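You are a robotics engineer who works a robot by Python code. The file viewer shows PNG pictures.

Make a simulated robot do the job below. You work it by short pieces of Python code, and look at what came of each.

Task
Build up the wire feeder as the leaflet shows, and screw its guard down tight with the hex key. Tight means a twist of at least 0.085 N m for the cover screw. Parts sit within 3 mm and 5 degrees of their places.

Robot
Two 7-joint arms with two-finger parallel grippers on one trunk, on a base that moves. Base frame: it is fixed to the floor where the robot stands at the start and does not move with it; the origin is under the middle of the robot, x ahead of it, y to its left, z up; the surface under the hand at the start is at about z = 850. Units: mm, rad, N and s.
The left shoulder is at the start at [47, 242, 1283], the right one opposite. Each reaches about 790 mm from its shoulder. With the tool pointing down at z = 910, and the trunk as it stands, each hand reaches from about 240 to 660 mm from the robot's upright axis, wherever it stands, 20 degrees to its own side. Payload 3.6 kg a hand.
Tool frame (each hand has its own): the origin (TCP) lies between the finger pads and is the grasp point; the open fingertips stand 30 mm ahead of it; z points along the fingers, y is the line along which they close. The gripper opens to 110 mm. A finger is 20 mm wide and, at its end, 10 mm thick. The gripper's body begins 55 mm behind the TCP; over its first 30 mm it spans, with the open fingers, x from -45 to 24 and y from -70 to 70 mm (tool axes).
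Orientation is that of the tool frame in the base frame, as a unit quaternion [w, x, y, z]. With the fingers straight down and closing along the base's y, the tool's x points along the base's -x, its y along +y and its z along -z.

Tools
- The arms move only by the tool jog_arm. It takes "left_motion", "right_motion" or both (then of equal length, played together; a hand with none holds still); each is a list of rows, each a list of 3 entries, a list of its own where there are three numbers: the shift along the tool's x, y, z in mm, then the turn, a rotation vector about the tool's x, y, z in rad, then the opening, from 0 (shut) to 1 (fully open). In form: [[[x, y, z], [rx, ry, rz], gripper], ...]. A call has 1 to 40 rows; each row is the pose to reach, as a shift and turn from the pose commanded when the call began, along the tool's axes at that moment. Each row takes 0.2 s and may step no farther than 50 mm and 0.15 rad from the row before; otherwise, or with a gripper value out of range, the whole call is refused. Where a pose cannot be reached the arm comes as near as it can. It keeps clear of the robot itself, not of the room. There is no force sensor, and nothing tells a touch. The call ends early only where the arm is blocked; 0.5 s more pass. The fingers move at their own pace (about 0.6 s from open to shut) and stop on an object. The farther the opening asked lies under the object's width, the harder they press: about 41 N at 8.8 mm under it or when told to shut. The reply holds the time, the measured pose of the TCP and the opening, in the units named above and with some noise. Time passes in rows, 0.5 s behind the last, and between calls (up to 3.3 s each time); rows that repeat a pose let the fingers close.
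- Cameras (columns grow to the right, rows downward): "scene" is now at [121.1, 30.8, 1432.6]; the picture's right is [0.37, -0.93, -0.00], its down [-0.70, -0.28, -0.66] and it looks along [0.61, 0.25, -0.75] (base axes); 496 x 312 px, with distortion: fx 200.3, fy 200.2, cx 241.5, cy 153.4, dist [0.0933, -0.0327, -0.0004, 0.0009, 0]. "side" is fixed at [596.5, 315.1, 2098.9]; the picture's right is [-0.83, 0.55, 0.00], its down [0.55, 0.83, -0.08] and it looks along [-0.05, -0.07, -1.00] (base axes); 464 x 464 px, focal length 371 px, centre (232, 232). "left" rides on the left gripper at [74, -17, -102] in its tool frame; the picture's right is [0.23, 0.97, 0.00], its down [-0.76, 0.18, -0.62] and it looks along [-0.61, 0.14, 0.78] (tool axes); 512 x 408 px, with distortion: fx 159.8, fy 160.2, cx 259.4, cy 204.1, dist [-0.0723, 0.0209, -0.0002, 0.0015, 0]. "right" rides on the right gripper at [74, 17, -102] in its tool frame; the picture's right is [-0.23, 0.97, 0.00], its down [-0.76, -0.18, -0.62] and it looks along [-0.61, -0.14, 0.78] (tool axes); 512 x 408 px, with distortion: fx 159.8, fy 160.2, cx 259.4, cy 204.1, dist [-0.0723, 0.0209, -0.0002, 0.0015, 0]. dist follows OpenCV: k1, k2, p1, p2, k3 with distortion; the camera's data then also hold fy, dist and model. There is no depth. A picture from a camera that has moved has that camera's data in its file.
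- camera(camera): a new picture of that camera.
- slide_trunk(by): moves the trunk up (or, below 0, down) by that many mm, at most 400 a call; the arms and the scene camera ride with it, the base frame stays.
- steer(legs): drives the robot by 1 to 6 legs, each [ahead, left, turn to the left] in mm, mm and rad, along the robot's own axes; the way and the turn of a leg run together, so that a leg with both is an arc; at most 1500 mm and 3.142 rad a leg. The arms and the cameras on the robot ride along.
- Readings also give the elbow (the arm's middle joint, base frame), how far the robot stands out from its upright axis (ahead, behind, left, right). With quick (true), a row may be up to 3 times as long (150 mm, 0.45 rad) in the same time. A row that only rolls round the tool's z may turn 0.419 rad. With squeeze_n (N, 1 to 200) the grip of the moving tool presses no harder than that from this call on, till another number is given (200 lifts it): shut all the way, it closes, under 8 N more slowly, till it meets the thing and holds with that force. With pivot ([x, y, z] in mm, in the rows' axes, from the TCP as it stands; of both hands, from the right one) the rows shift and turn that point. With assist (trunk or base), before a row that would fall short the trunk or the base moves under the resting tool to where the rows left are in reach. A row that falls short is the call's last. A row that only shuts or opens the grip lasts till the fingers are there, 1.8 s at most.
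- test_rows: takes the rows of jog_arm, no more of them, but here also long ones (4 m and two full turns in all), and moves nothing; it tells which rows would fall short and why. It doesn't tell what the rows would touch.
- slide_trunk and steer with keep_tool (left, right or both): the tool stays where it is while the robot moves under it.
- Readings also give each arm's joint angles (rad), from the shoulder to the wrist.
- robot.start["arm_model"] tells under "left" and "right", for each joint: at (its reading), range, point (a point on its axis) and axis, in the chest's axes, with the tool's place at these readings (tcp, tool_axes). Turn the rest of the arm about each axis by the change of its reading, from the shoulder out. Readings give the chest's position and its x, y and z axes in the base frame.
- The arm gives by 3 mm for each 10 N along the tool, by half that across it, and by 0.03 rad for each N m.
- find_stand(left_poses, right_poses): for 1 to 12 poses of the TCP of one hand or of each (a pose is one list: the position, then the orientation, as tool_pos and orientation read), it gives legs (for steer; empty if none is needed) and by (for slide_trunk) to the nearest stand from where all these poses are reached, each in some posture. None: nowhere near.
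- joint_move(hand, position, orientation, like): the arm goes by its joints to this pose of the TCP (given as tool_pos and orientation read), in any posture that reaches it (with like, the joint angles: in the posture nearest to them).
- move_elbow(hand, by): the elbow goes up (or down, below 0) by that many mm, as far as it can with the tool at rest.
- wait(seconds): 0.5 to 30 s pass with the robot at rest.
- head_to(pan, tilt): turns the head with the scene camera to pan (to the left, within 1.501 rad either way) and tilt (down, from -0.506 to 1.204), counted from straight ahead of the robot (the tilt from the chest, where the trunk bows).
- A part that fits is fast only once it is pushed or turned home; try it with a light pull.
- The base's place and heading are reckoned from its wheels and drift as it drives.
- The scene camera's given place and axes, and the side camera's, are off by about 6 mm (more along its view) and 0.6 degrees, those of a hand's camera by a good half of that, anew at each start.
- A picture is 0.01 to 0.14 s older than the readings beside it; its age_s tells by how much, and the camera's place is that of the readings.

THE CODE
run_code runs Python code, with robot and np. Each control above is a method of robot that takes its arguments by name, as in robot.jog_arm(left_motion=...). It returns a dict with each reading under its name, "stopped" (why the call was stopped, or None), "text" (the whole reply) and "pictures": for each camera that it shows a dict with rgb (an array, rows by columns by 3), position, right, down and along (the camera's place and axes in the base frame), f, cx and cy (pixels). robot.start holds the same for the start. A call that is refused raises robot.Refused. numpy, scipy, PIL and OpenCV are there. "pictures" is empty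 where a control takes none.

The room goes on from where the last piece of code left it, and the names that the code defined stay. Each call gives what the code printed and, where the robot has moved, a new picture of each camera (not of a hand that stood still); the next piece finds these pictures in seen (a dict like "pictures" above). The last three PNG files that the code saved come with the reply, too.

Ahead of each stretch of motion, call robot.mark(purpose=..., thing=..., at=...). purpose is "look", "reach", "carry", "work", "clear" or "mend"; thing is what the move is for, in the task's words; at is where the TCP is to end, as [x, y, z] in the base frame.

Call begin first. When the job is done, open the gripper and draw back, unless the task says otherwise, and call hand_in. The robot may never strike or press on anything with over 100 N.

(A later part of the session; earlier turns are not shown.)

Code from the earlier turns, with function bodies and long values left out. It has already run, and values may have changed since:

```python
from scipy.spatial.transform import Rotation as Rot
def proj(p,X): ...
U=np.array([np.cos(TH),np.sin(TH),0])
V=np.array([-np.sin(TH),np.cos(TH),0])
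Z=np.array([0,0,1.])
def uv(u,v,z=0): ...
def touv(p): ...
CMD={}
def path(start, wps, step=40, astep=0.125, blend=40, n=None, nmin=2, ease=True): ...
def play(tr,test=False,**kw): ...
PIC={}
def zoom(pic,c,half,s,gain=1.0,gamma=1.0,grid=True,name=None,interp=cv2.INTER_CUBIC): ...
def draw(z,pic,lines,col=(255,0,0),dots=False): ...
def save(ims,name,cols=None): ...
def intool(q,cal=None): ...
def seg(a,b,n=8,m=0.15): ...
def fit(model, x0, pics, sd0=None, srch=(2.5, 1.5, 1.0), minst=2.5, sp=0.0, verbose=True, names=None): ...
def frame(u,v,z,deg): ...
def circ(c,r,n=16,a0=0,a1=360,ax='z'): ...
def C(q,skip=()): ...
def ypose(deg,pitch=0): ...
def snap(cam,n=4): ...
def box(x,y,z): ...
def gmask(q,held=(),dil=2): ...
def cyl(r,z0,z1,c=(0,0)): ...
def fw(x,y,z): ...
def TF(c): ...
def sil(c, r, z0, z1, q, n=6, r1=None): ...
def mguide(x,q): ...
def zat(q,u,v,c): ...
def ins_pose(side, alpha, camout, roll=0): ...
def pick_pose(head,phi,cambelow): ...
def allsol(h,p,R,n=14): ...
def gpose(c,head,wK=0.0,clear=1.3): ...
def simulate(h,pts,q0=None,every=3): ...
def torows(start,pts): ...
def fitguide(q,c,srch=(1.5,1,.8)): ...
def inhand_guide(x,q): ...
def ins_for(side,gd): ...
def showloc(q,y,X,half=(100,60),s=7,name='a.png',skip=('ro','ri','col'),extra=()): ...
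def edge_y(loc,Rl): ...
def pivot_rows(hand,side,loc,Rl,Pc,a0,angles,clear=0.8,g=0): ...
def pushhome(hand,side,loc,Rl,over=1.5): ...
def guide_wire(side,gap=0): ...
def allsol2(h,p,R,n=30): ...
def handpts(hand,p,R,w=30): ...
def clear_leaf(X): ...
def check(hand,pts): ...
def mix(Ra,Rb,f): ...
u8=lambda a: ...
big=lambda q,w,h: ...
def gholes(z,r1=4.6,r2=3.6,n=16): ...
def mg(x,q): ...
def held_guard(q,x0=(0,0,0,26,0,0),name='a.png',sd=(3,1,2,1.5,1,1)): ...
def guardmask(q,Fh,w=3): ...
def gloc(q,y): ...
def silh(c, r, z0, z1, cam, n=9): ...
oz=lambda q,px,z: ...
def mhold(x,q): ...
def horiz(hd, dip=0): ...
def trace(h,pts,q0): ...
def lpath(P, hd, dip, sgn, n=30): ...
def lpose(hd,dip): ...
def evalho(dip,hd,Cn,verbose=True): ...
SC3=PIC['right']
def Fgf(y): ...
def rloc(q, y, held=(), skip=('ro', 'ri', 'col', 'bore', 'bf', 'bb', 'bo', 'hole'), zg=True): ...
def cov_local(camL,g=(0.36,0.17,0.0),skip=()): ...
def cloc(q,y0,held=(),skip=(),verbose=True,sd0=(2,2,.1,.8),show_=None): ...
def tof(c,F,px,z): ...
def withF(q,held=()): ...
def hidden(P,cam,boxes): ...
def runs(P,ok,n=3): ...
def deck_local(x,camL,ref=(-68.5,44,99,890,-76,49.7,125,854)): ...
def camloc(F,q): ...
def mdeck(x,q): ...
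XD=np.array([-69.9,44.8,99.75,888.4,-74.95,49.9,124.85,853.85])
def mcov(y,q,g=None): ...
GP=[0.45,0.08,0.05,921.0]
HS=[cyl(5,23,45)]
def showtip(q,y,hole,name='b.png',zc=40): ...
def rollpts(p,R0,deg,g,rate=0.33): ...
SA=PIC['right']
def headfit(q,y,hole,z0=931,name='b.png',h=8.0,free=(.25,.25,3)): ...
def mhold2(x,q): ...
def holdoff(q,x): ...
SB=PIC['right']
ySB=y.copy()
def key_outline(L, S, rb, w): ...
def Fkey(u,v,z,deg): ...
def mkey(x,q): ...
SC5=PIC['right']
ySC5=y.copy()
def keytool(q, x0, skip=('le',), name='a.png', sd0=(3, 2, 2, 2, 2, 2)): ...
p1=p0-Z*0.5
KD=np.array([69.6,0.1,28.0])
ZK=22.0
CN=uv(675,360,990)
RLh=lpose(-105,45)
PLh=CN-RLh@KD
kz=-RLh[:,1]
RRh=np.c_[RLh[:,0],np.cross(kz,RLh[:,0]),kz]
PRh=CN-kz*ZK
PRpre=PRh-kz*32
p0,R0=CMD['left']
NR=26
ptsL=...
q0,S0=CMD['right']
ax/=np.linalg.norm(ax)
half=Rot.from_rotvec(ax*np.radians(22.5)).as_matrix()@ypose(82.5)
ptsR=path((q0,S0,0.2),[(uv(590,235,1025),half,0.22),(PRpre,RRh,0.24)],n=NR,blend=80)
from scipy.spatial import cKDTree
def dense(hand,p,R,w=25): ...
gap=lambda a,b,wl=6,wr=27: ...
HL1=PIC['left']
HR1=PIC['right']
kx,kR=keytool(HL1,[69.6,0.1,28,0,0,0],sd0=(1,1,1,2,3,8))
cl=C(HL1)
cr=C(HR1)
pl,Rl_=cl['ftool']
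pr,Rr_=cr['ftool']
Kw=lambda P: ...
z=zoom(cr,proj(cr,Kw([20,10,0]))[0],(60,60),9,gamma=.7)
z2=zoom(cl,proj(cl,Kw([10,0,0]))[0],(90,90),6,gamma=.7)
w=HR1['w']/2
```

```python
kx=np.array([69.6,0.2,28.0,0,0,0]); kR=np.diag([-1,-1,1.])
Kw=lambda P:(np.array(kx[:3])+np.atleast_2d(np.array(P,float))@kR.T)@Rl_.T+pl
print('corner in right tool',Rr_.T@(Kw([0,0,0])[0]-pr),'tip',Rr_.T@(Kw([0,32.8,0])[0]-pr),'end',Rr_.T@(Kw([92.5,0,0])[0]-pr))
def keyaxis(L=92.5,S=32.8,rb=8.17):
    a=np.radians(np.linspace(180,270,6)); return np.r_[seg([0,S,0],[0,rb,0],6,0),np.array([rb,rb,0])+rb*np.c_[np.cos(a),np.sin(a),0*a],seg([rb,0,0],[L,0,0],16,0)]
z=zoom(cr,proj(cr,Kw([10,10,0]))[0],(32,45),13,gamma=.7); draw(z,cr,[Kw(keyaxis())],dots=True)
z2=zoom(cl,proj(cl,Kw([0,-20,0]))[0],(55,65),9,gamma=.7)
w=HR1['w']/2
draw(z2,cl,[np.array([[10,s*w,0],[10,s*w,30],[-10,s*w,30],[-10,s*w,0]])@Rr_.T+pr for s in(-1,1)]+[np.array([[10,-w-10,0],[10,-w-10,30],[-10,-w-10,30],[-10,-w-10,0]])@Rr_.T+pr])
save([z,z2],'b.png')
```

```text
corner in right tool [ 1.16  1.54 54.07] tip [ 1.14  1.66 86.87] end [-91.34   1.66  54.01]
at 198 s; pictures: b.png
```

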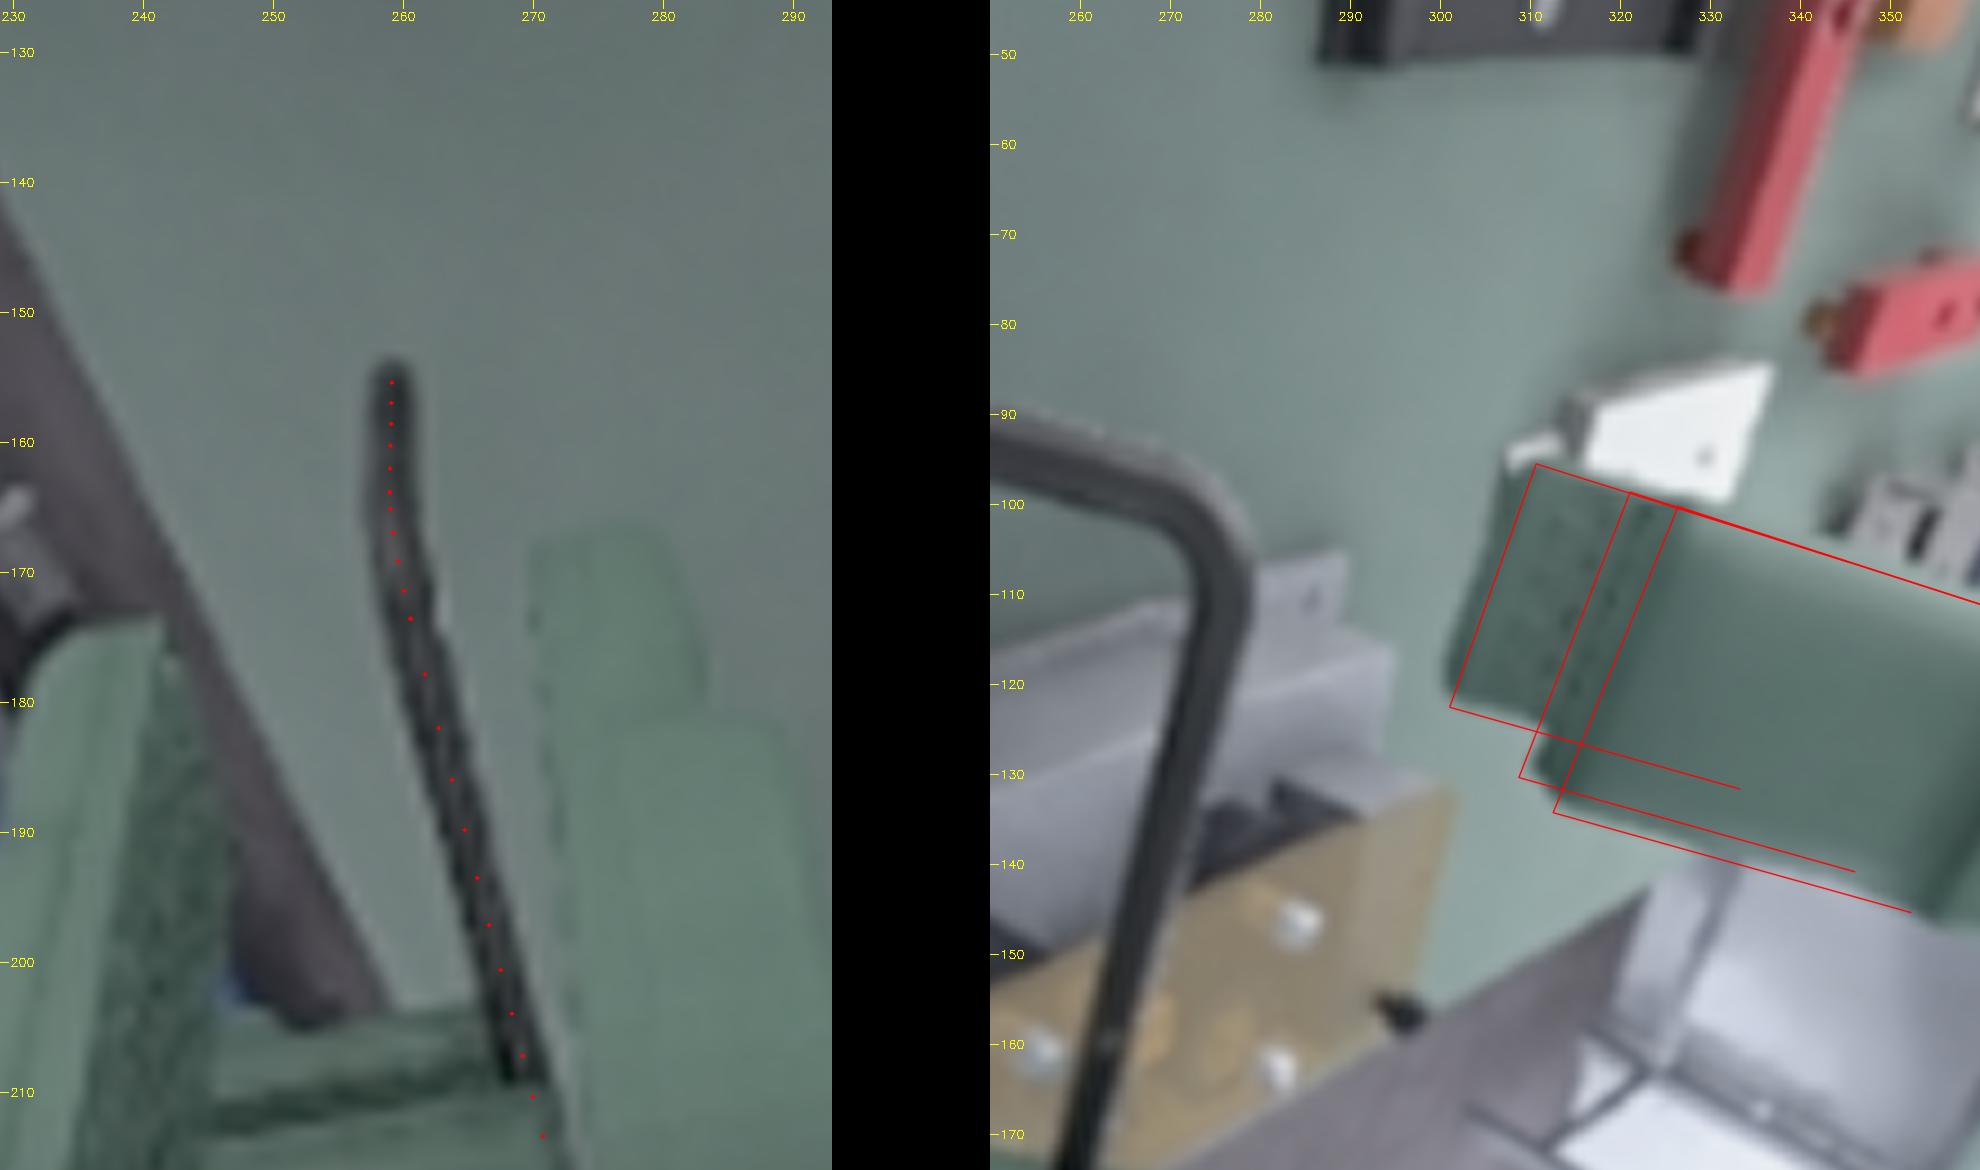

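```python
p0,R0=CMD['right']; tgt=p0+R0@np.array([0.7,1.1,31.6])
robot.mark(purpose="reach",thing="hex key",at=tgt.tolist())
r=play({'right':[(p0+(tgt-p0)*f,R0,g) for f,g in((.3,.2),(.7,.17),(.93,.15),(1,.15))]})
def hocheck(name='b.png'):
    global cl,cr,pl,pr,Rl_,Rr_
    cl=C(snap('left')); cr=C(PIC['right']); pl,Rl_=cl['ftool']; pr,Rr_=cr['ftool']
    Kw=lambda P:(np.array(kx[:3])+np.atleast_2d(np.array(P,float))@kR.T)@Rl_.T+pl
    print('corner in right tool',Rr_.T@(Kw([0,0,0])[0]-pr),'tip',Rr_.T@(Kw([0,32.8,0])[0]-pr),'end',Rr_.T@(Kw([92.5,0,0])[0]-pr))
    z=zoom(cr,proj(cr,Kw([5,10,0]))[0],(24,34),17,gamma=.7); draw(z,cr,[Kw(keyaxis())],dots=True)
    z2=zoom(cl,proj(cl,Kw([5,5,0]))[0],(45,50),11,gamma=.7); w=PIC['right']['w']/2
    draw(z2,cl,[np.array([[10,s,0],[10,s,30],[-10,s,30],[-10,s,0]])@Rr_.T+pr for s in(-w,w,-w-10)]); draw(z2,cl,[Kw(keyaxis())],dots=True,col=(0,255,255))
    save([z,z2],name)
hocheck()
```

```text
stopped: None | clock 199.5
right uvz [ 671.38  344.73 1006.4 ] err(uvz) [0.01 0.97 1.34] rot err [0.0013, 0.0027, 0.0019] w 16.4 q [1.283, -0.009, -1.162, 1.562, 1.595, -1.368, -1.339]
corner in right tool [ 0.81 -0.01 21.91] tip [ 0.88  0.12 54.71] end [-91.69  -0.13  22.09]
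at 200 s; pictures: scene, right, side, b.png
```

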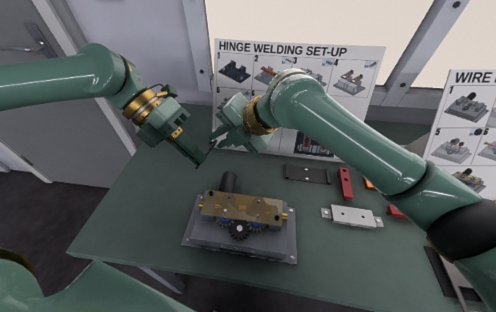

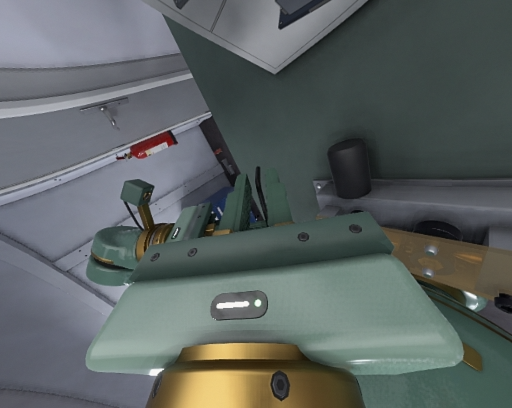

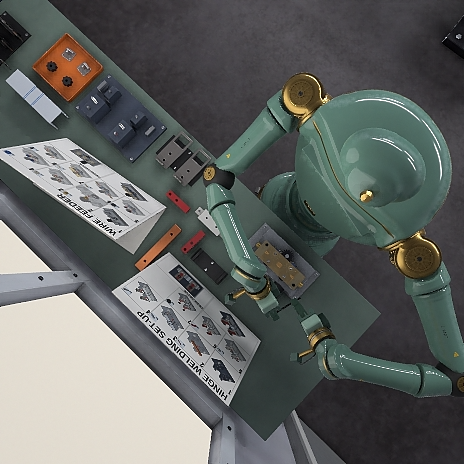

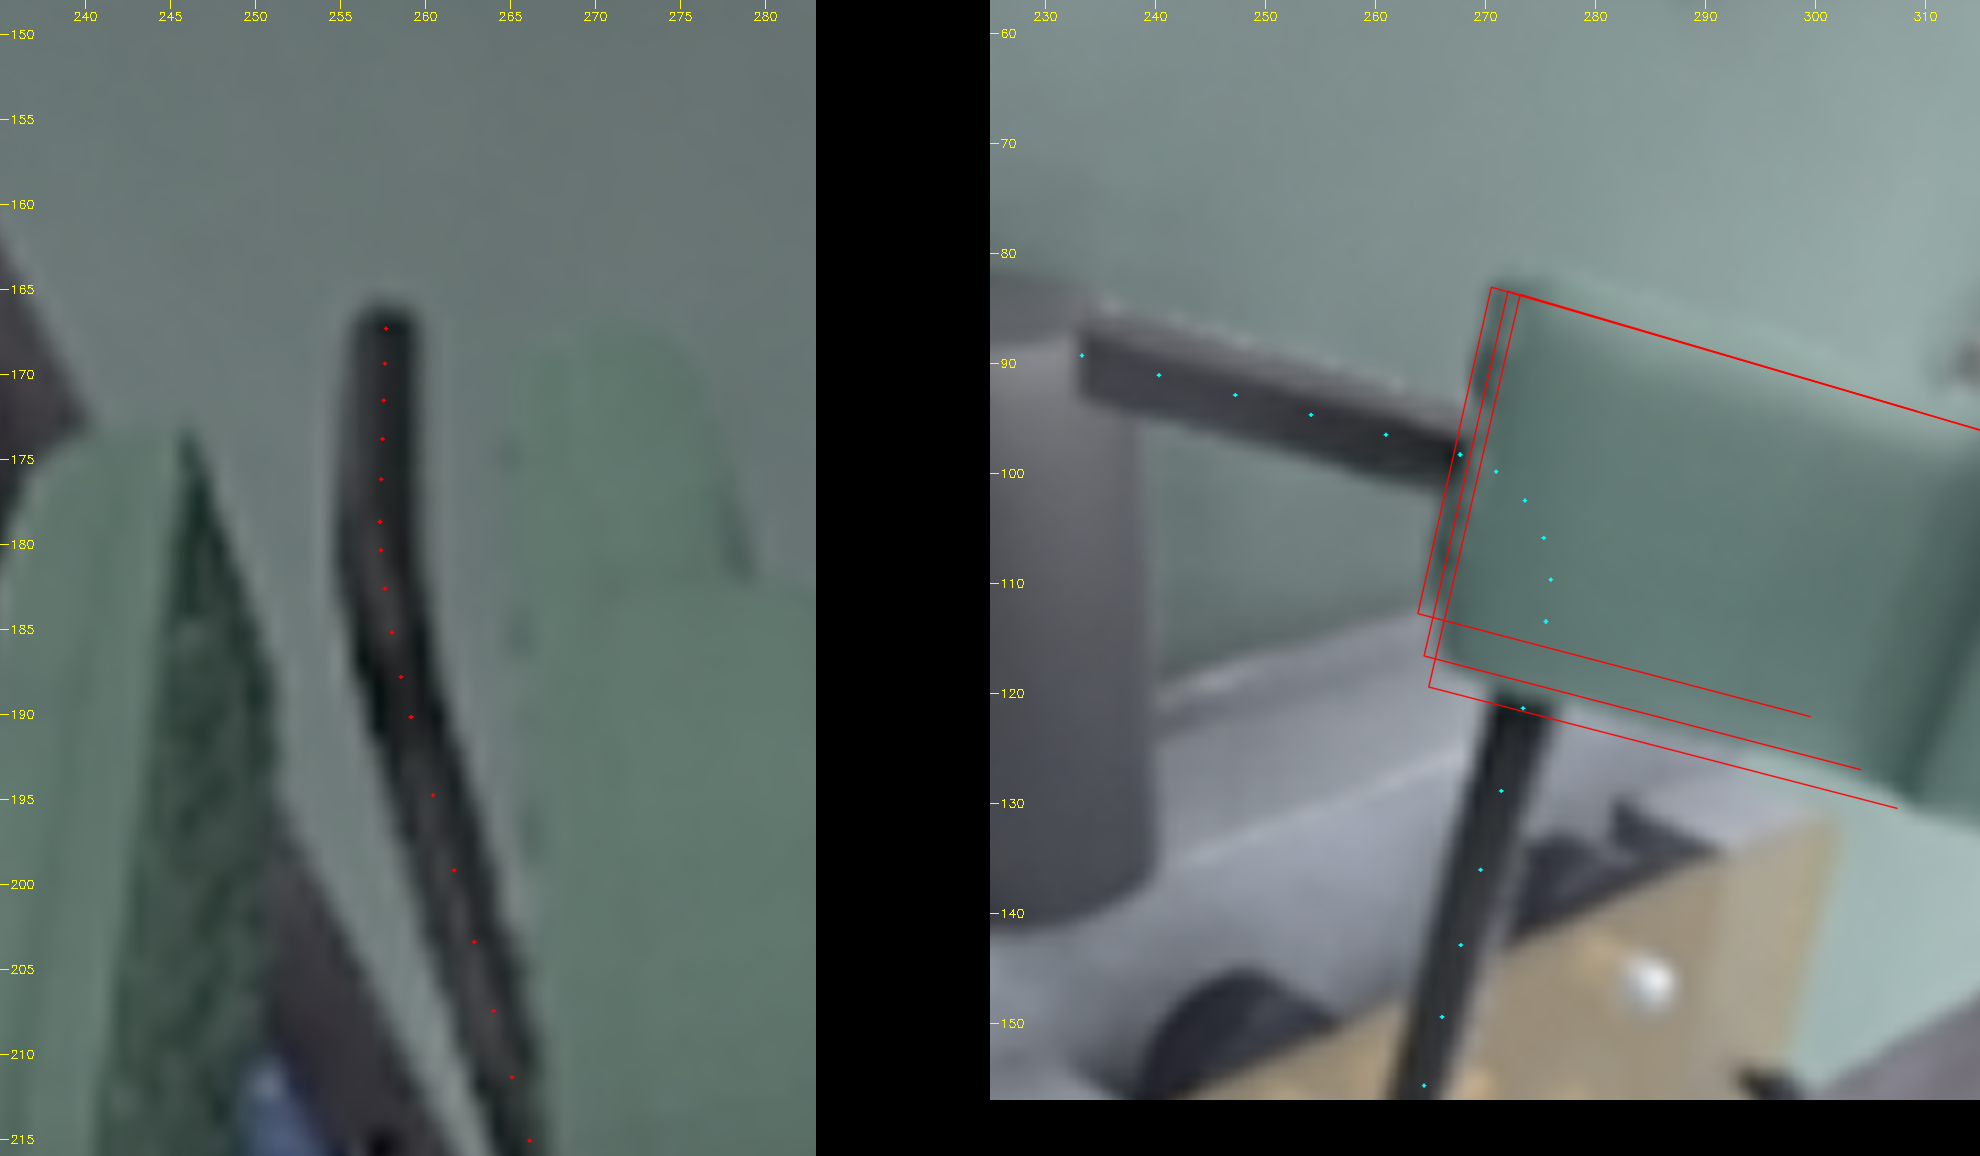

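```python
p0,R0=CMD['right']; tgt=p0+R0@np.array([0.2,0,6.0])
pts=[(p0+(tgt-p0)*.6,R0,0.13),(tgt,R0,0.12),(tgt,R0,0.12),(tgt,R0,0),(tgt,R0,0)]
print(gap((*CMD['left'],),(tgt,R0),5,10))
t=play({'right':pts},test=True)
if 'every row' in t['text']:
    r=play({'right':pts},squeeze_n=35)
    HO_L=(CMD['left'][0].copy(),CMD['left'][1].copy()); HO_R=(tgt.copy(),R0.copy())
    hocheck(); print(r['left_width'] if 'left_width' in r else '')
```

```text
14.258681565979385
every row is in reach
stopped: None | clock 200.9
right uvz [ 671.91  350.25 1000.5 ] err(uvz) [-0.76  2.44 -0.32] rot err [0.0014, 0.0053, 0.0008] w 4.2 q [1.278, -0.021, -1.168, 1.545, 1.585, -1.36, -1.346]
corner in right tool [ 0.36  0.12 15.11] tip [ 0.4   0.21 47.91] end [-92.14   0.23  15.2 ]
4.7
at 201 s; pictures: scene, right, side, b.png
```

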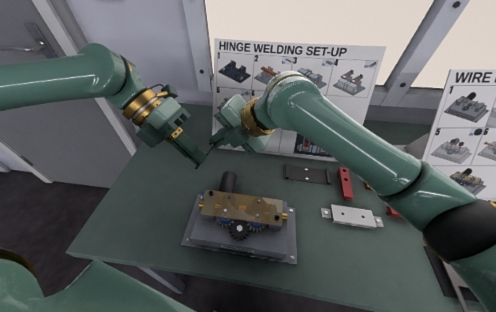

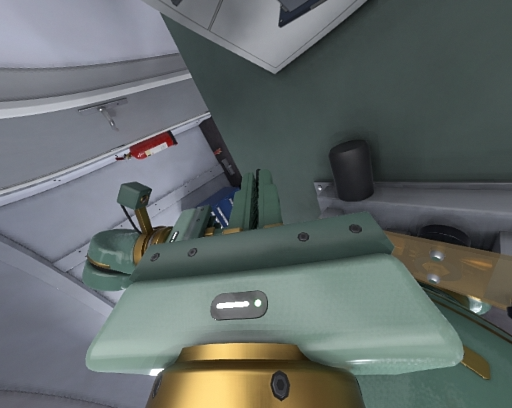

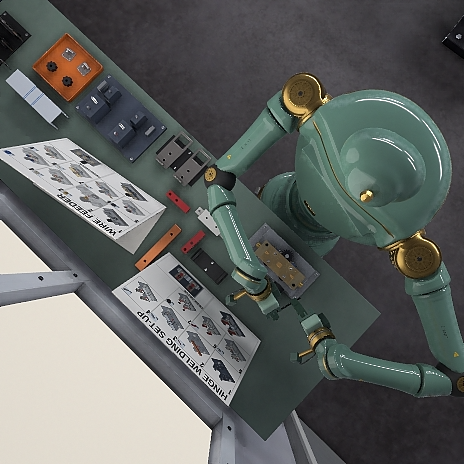

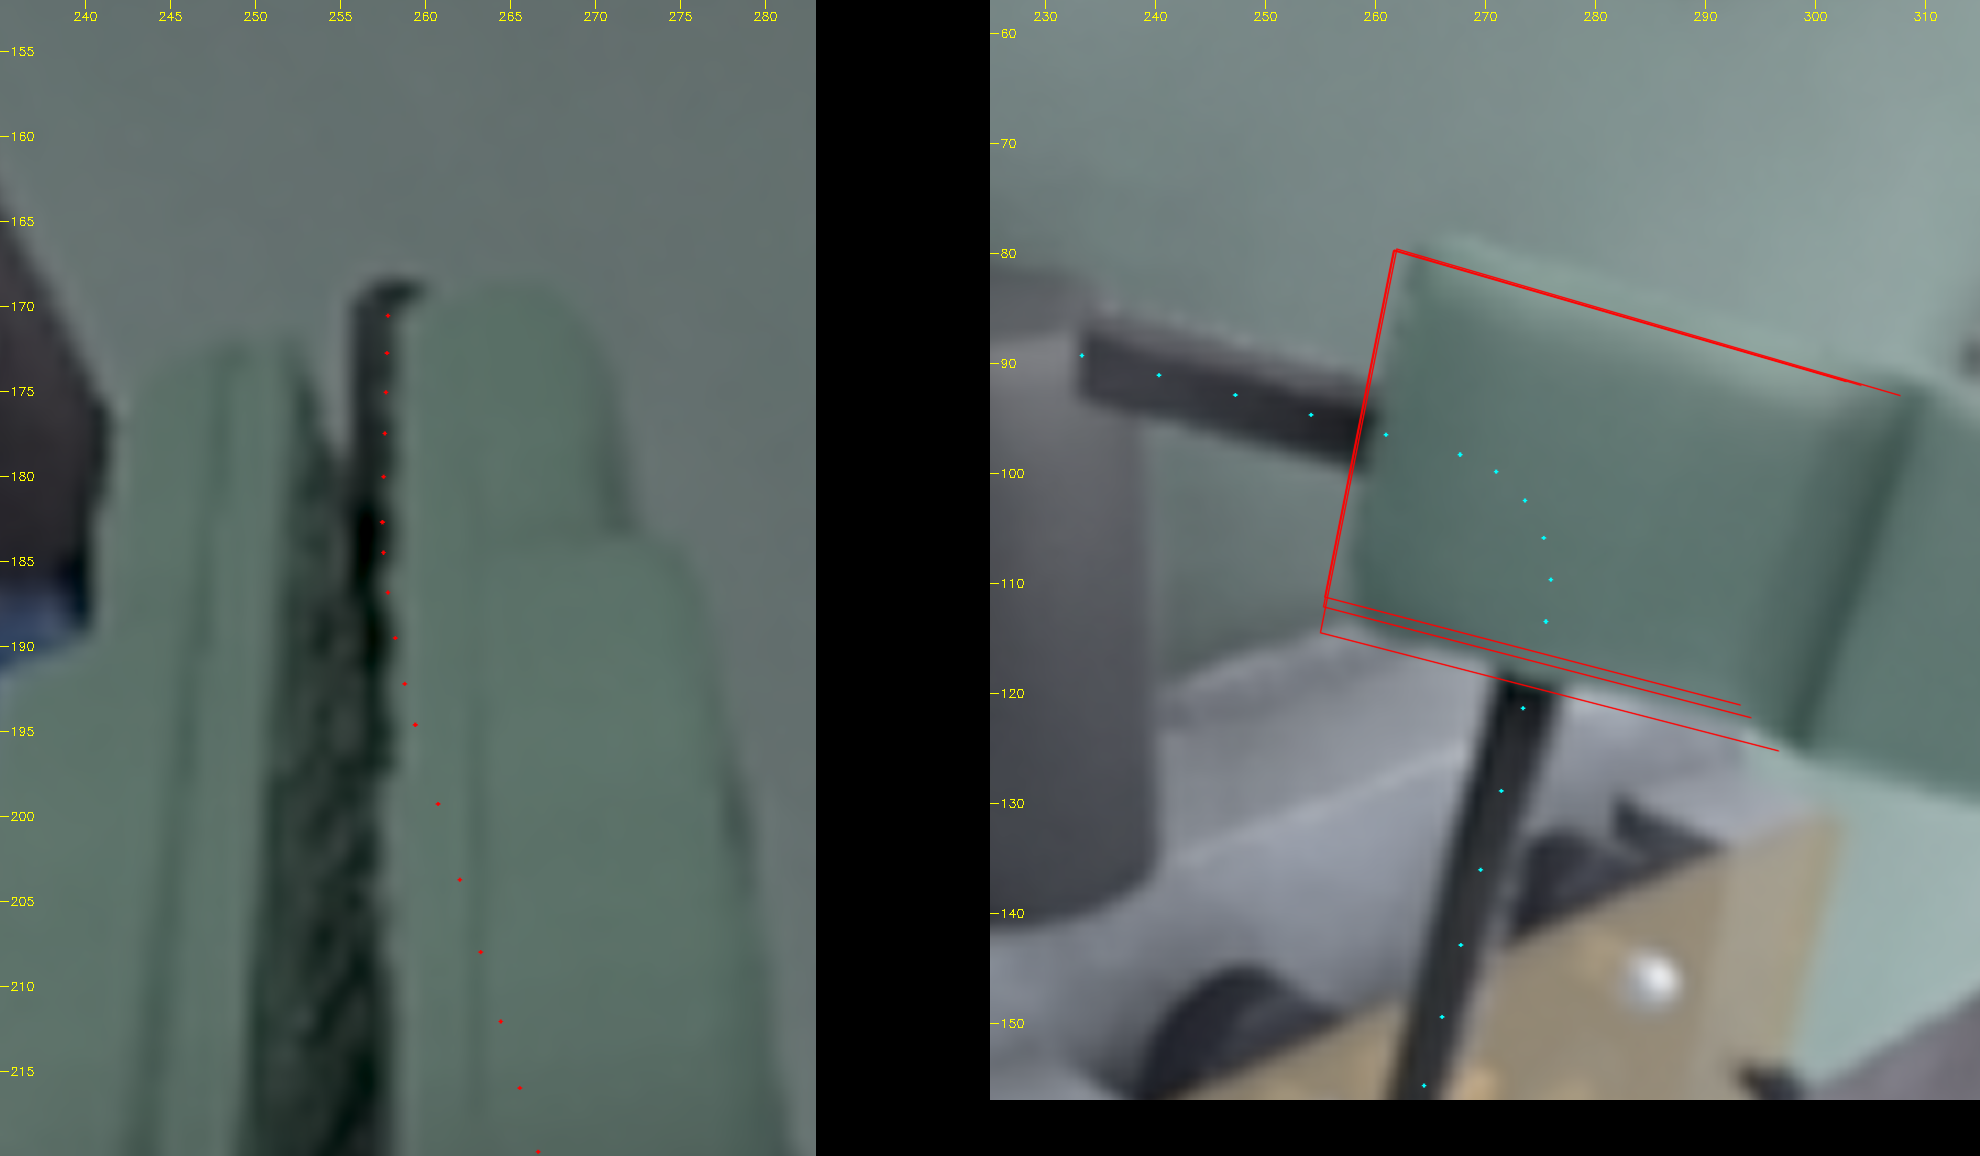

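```python
PK=np.array([0.1,0.1,48.5])
pl0,RL0=CMD['left']; pr0,RR0=CMD['right']
WL=uv(612,515,945); RWL=RL0
H1p=fw(17,73,931.5+48.5+7)
N=22
back=pl0-RL0[:,2]*22
ptsL=[(pl0,RL0,0.16),(pl0-RL0[:,2]*7,RL0,0.17),(back,RL0,0.17)]
mv=path((back,RL0,0.17),[(back+V*50+Z*0,RL0,0.17),(WL,RWL,0.17)],n=7,blend=40); ptsL+=mv; 
ax=np.cross(-Z,RR0[:,2]); ax/=np.linalg.norm(ax)
half=Rot.from_rotvec(ax*np.radians(18)).as_matrix()@ypose(225)
ptsR=[(pr0,RR0,0)]*5+path((pr0,RR0,0),[(uv(615,352,1012),half,0),(H1p+Z*12,ypose(290),0),(H1p,ypose(300),0)],n=N,blend=60)
ptsL+=[ptsL[-1]]*(len(ptsR)-len(ptsL))
keyR=lambda p,R:(keyaxis()@np.array([[-1,0,0],[0,0,1],[0,1,0.]])+[0.1,0.1,15.7])@R.T+p
print('gap',[int(gap(a,b,18,5)) for a,b in zip(ptsL,ptsR)])
print('key gap',[int(cKDTree(dense('left',a[0],a[1],18)).query(keyR(b[0],b[1]))[0].min()) for a,b in zip(ptsL,ptsR)])
print('key low',[int(keyR(b[0],b[1])[:,2].min()) for b in ptsR])
print('stroke gap',min(gap((WL,RWL),(H1p-Z*12,ypose(a)),18,5) for a in range(0,360,15)),min(cKDTree(dense('left',WL,RWL,18)).query(keyR(H1p-Z*12,ypose(a)))[0].min() for a in range(0,360,15)))
check('left',ptsL[:11])
ql=simulate('left',ptsL,every=9); qr=simulate('right',ptsR,every=6)
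t=play({'left':ptsL,'right':ptsR},test=True)
cam=WL+RWL@np.array([74,-17,-102]); print('left camera',touv(cam).round(),[ (np.linalg.norm(cam-fw(*h,930)).round(), (RWL.T@(fw(*h,930)-WL)).round()) for h in((17,73),(-17,-73))])
```

```text
gap [14, 21, 36, 46, 68, 76, 83, 98, 111, 117, 117, 116, 114, 114, 114, 114, 113, 104, 98, 92, 84, 78, 73, 69, 66, 65, 64]
key gap [2, 6, 21, 30, 47, 64, 85, 99, 108, 113, 112, 112, 113, 114, 115, 116, 117, 118, 119, 121, 123, 125, 127, 129, 130, 130, 130]
key low [966, 966, 966, 966, 966, 966, 965, 965, 965, 965, 965, 965, 965, 965, 964, 963, 962, 960, 958, 957, 955, 954, 952, 951, 946, 941, 938]
stroke gap 49.142427831601196 43.986975231549735
leaflet [121, 123, 126, 126, 125, 119, 129, 122, 124, 128, 128]
lowest [971, 976, 986, 986, 985, 972, 950, 928, 913, 906, 906] max u 756
0 [ 613.  397. 1010.] [ 1.44  1.4  -1.36  2.2   2.46 -1.22 -2.24] 0.0 0.0 elb [ 472.  757. 1157.]
9 [612. 515. 945.] [ 1.31  1.62 -1.49  2.01  2.64 -1.29 -2.75] 0.1 0.0 elb [ 409.  782. 1171.]
18 [612. 515. 945.] [ 1.31  1.62 -1.49  2.01  2.64 -1.29 -2.75] 0.1 0.0 elb [ 409.  782. 1171.]
26 [612. 515. 945.] [ 1.31  1.62 -1.49  2.01  2.64 -1.29 -2.75] 0.1 0.0 elb [ 409.  782. 1171.]
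0 [ 673.  348. 1001.] [ 1.28 -0.02 -1.17  1.54  1.58 -1.36 -1.35] 0.0 0.0 elb [ 503.  -23. 1048.]
6 [ 663.  348. 1003.] [ 1.32 -0.04 -1.19  1.53  1.65 -1.43 -1.47] 0.0 0.0 elb [ 509.  -18. 1061.]
12 [ 627.  351. 1010.] [ 1.49 -0.14 -1.29  1.5   1.87 -1.74 -1.84] 0.0 0.0 elb [ 525.   12. 1111.]
18 [ 596.  353. 1006.] [ 1.55 -0.25 -1.34  1.45  2.05 -2.   -2.32] 0.0 0.0 elb [ 526.   44. 1128.]
24 [570. 355. 995.] [ 1.54 -0.35 -1.38  1.41  2.16 -2.25 -2.81] 0.0 0.0 elb [ 520.   76. 1128.]
26 [570. 355. 987.] [ 1.5  -0.35 -1.37  1.42  2.14 -2.27 -2.93] 0.0 0.0 elb [ 518.   77. 1117.]
every row is in reach
left camera [ 705.  577. 1005.] [(np.float64(270.0), array([  1., 106., 127.])), (np.float64(412.0), array([  6., 212., 233.]))]
at 201 s; pictures: scene, side
```

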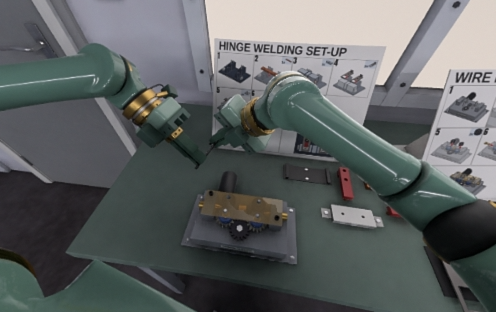

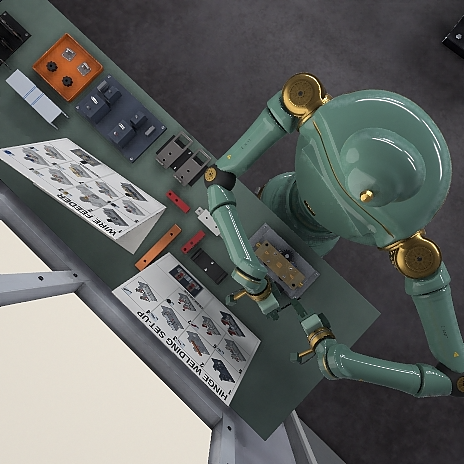

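```python
WL=uv(604,508,945)
ptsL=[(pl0,RL0,0.16),(pl0-RL0[:,2]*7,RL0,0.17),(back,RL0,0.17)]+path((back,RL0,0.17),[(back+V*50,RL0,0.17),(WL,RWL,0.17)],n=7,blend=40)
half=Rot.from_rotvec(ax*np.radians(16)).as_matrix()@ypose(208)
ptsR=[(pr0,RR0,0)]*5+path((pr0,RR0,0),[(uv(610,352,1010),half,0),(H1p+Z*10,ypose(236),0),(H1p,ypose(240),0)],n=15,blend=60)
ptsL+=[ptsL[-1]]*(len(ptsR)-len(ptsL))
print('gap',[int(gap(a,b,18,5)) for a,b in zip(ptsL,ptsR)])
print('key gap',[int(cKDTree(dense('left',a[0],a[1],18)).query(keyR(b[0],b[1]))[0].min()) for a,b in zip(ptsL,ptsR)])
print('stroke gap',min(gap((WL,RWL),(H1p-Z*12,ypose(a)),18,5) for a in range(0,360,15)),min(cKDTree(dense('left',WL,RWL,18)).query(keyR(H1p-Z*12,ypose(a)))[0].min() for a in range(0,360,15)))
t=play({'left':ptsL,'right':ptsR},test=True)
if 'every row' in t['text']:
    robot.mark(purpose="carry",thing="hex key",at=H1p.tolist())
    r=play({'left':ptsL,'right':ptsR},squeeze_n=35)
    HK=[cyl(3.2,15,50),box([-95,3],[-3,3],[12,19])]
    loc,Rl,y=cloc(PIC['right'],[552.6,281.6,0.15,-0.5],HK,show_='a.png'); tip=loc+Rl@PK; print('tip',tip)
    def sideview(hole,name='b.png',ztop=931.3):
        q=snap('left'); c=C(q); c['mask']=gmask(q); yl=fit(mcov,YL,[c],sd0=(2,2,.1,.8),srch=(2,1.2,.8),verbose=False); F=frame(yl[0],yl[1],yl[3],yl[2])
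        z=zoom(c,proj(c,F([hole[0],hole[1],936]))[0],(20,20),22,gamma=.7)
        draw(z,c,[F(circ([hole[0],hole[1],ztop],4.5,16)),F(circ([hole[0],hole[1],921],4.5,16))],dots=True)
        draw(z,c,[F(circ(tip,2.8,10))],dots=True,col=(0,255,255))
        cr=C(PIC['right']); Fr=frame(y[0],y[1],y[3],y[2]); t=intool(PIC['right']); z2=zoom(t,proj(t,PK)[0],(20,20),22,gamma=.6)
        draw(z2,cr,[Fr(circ([hole[0],hole[1],ztop],4.5,16))],dots=True); draw(z2,t,[circ(PK,2.89,6)],dots=True,col=(0,255,255))
        save([z,z2],name); return q,c,F
    YL=[552.7,280.8,0.1,-0.5]
    _=sideview((17,73))
```

```text
gap [14, 21, 36, 46, 68, 75, 81, 93, 105, 110, 110, 105, 101, 99, 98, 98, 87, 72, 62, 57]
key gap [2, 6, 21, 30, 46, 62, 80, 96, 104, 108, 108, 108, 109, 110, 111, 114, 117, 120, 121, 121]
stroke gap 43.07100062697196 36.64382331248184
every row is in reach
stopped: None | clock 205.5
left uvz [604.51 508.58 943.7 ] err(uvz) [ 0.51  0.58 -1.3 ] rot err [-0.003, 0.0037, 0.0015] w 18.4 q [1.271, 1.634, -1.452, 2.047, 2.621, -1.258, -2.737]
right uvz [569.02 356.77 986.3 ] err(uvz) [-0.89  1.4  -0.7 ] rot err [0.0024, -0.0032, -0.005] w 4.2 q [1.62, -0.333, -1.466, 1.421, 2.159, -2.094, -1.958]
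fit u=553.35(0.14), v=281.81(0.11), a=0.23(0.07), dz=-0.15(0.42) | n 53 rms 0.26 
  tool in feeder frame [ 17.3   74.07 986.5 ] tilt [2.56 0.17] yaw -120.51
tip [ 17.56  74.11 938.  ]
at 206 s; pictures: scene, right, left, side, a.png, b.png
```

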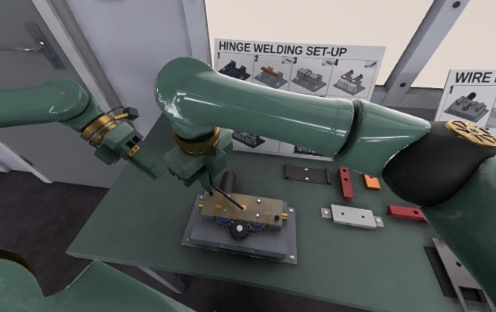

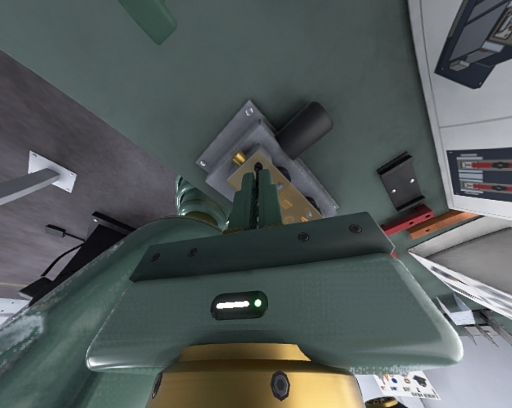

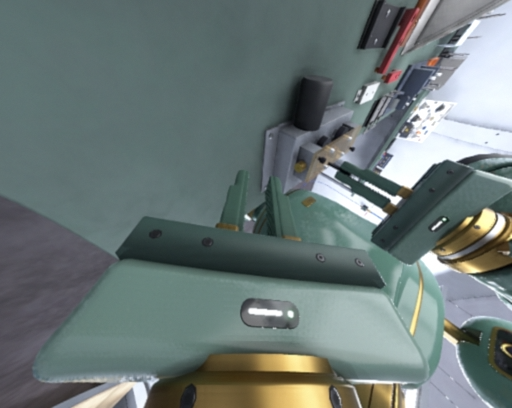

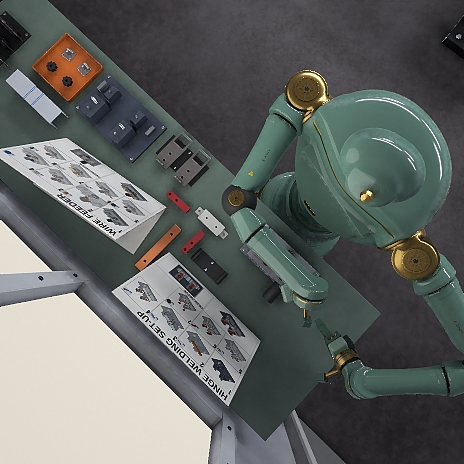

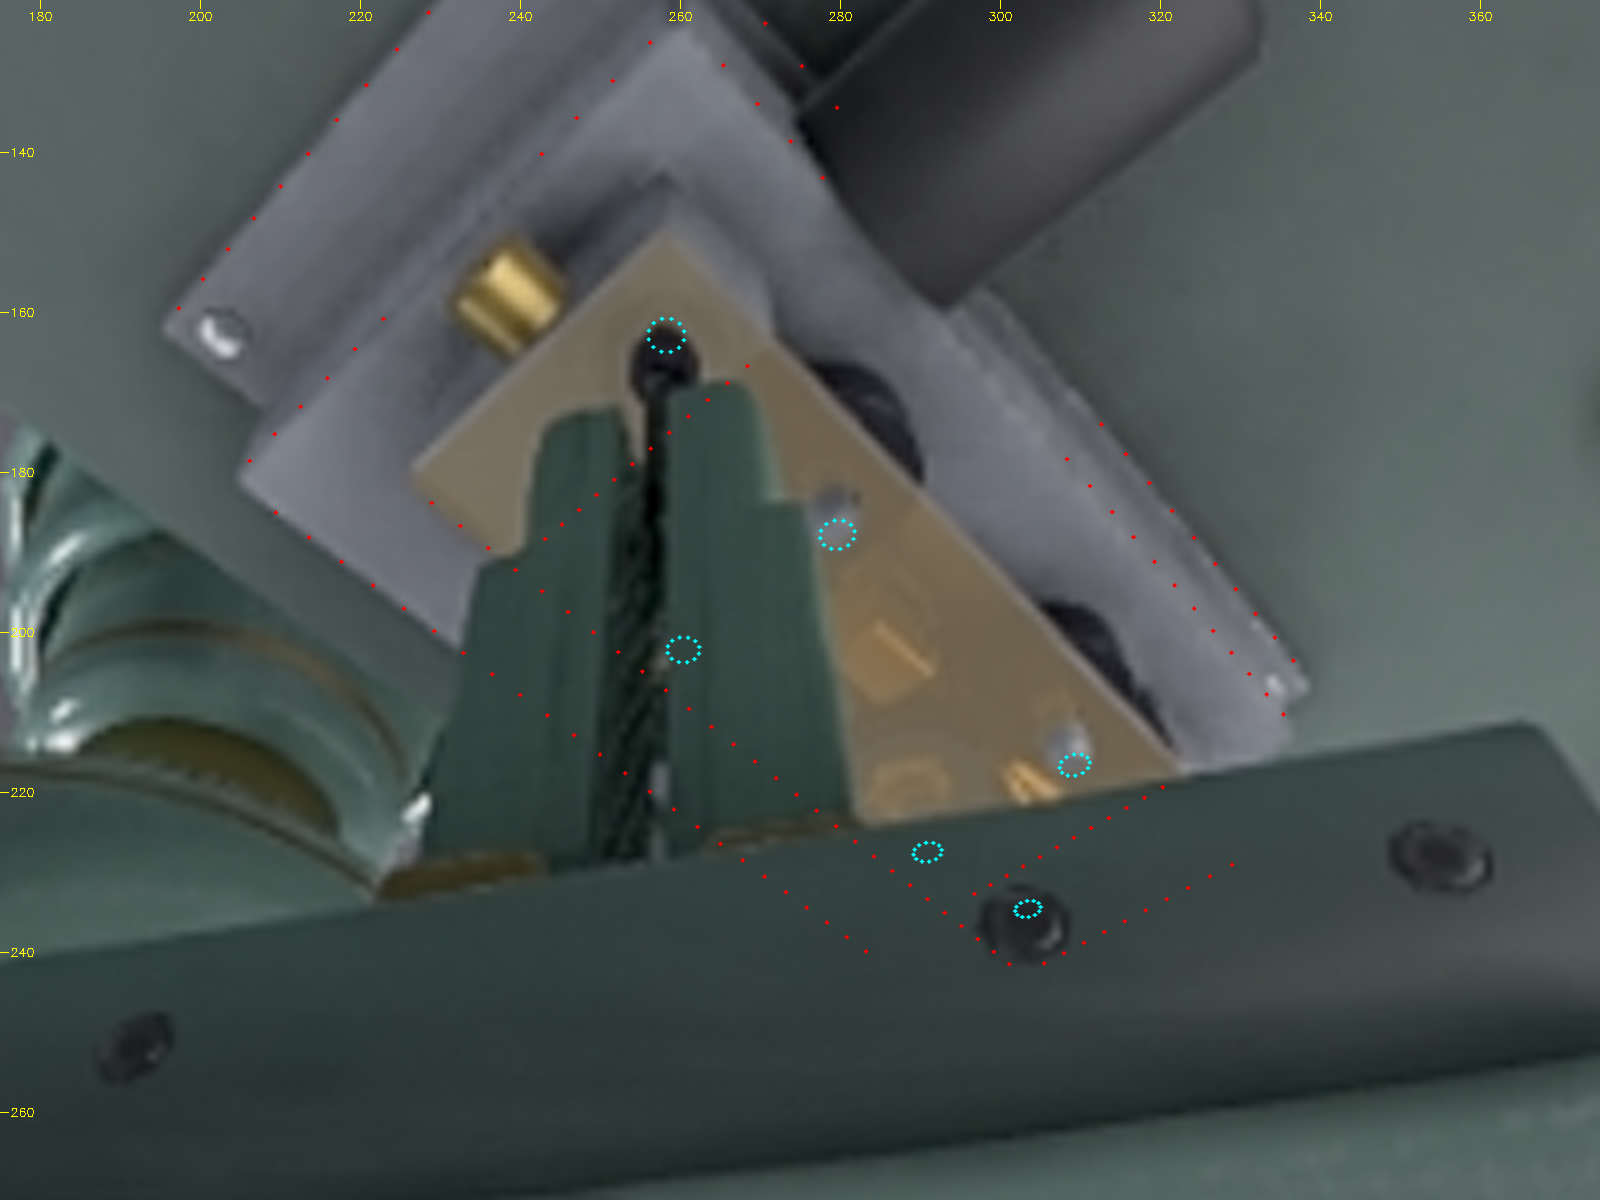

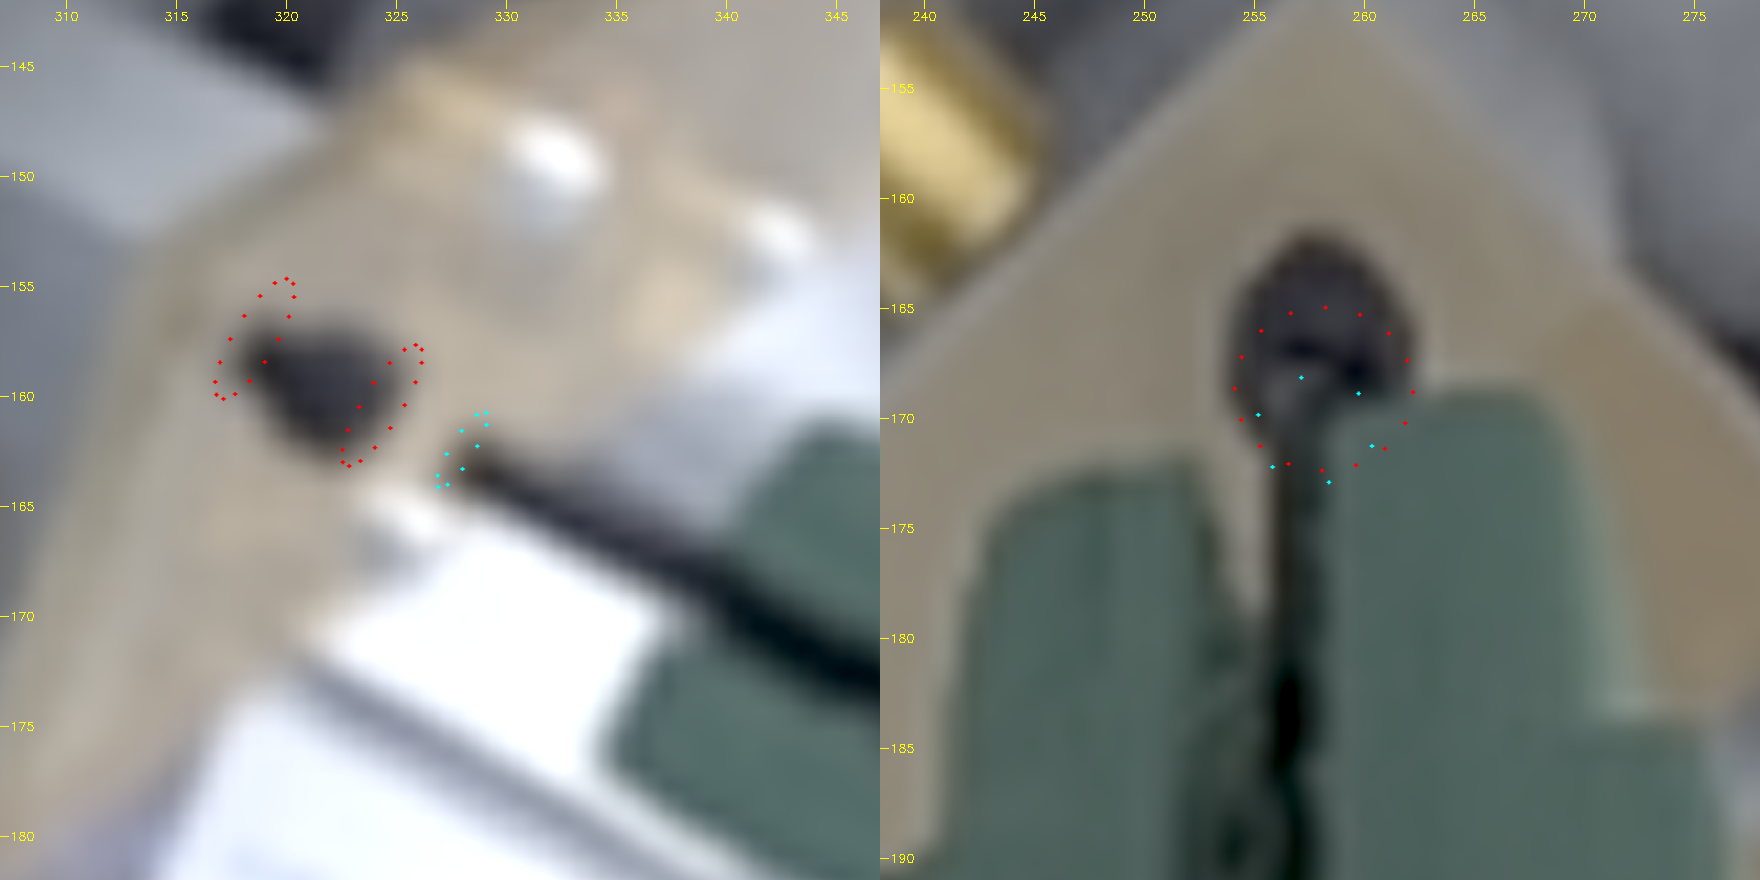

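```python
def mcov(y,q,g=None):
    g=GP if g is None else g
    F=frame(y[0],y[1],y[3],y[2]); camL=camloc(frame(552.9,281.5,0,.1),q); out=[(F(e),0) for e in deck_local(XD,camL)]
    Rg=Rot.from_euler('z',g[2],degrees=True).as_matrix(); o=np.array([g[0],g[1],0])
    a,b=28.05,85; cs=[[a,b],[-a,b],[-a,-b],[a,-b]]
    HB=[([s*17-6.5,s*73-6.5,921.5],[s*17+6.5,s*73+6.5,934]) for s in(1,-1)]
    for i,n in enumerate((16,34,16,34)):
        P=seg(cs[i]+[g[3]],cs[(i+1)%4]+[g[3]],n,0.07 if n==16 else .025)@Rg.T+o
        out+=[(F(e),1,(1,0,-1)) for e in runs(P,~hidden(P,camL,HB))]
    for s in(1,-1): out.append((F(seg([-28,s*61,916],[28,s*61,916],12,.1)),0))
    return out
for q,y0,h in((SC3,[552.6,281.1,.25,-.9],HS),(SB,ySB,HS),(SA,[552.2,282.4,.1,-1],[]),(SC5,ySC5,[])): cloc(q,y0,h)
loc,Rl,y=cloc(PIC['right'],y,HK,show_='a.png'); tip=loc+Rl@PK; print('tip',tip)
```

```text
fit u=552.60(0.08), v=281.13(0.10), a=0.26(0.05), dz=-0.95(0.12) | n 105 rms 0.18 
  tool in feeder frame [ 19.    73.22 972.29] tilt [-2.    0.52] yaw 179.92
fit u=552.92(0.06), v=281.72(0.07), a=0.28(0.05), dz=0.85(0.12) | n 151 rms 0.2 
  tool in feeder frame [-16.44 -72.28 971.64] tilt [-2.79 -3.65] yaw 179.57
fit u=552.13(0.04), v=282.37(0.07), a=0.15(0.04), dz=-1.20(0.10) | n 174 rms 0.23 
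  tool in feeder frame [ 15.9   72.42 970.79] tilt [0.61 0.49] yaw -0.24
fit u=553.31(0.07), v=282.38(0.08), a=0.17(0.05), dz=-0.65(0.10) | n 122 rms 0.29 
  tool in feeder frame [-17.9  -72.91 972.48] tilt [-2.23  1.99] yaw -0.29
fit u=553.54(0.12), v=281.99(0.10), a=0.22(0.06), dz=-0.44(0.41) | n 93 rms 0.25 
  tool in feeder frame [ 17.08  73.89 986.78] tilt [2.56 0.17] yaw -120.5
tip [ 17.35  73.94 938.28]
at 206 s; pictures: a.png
```

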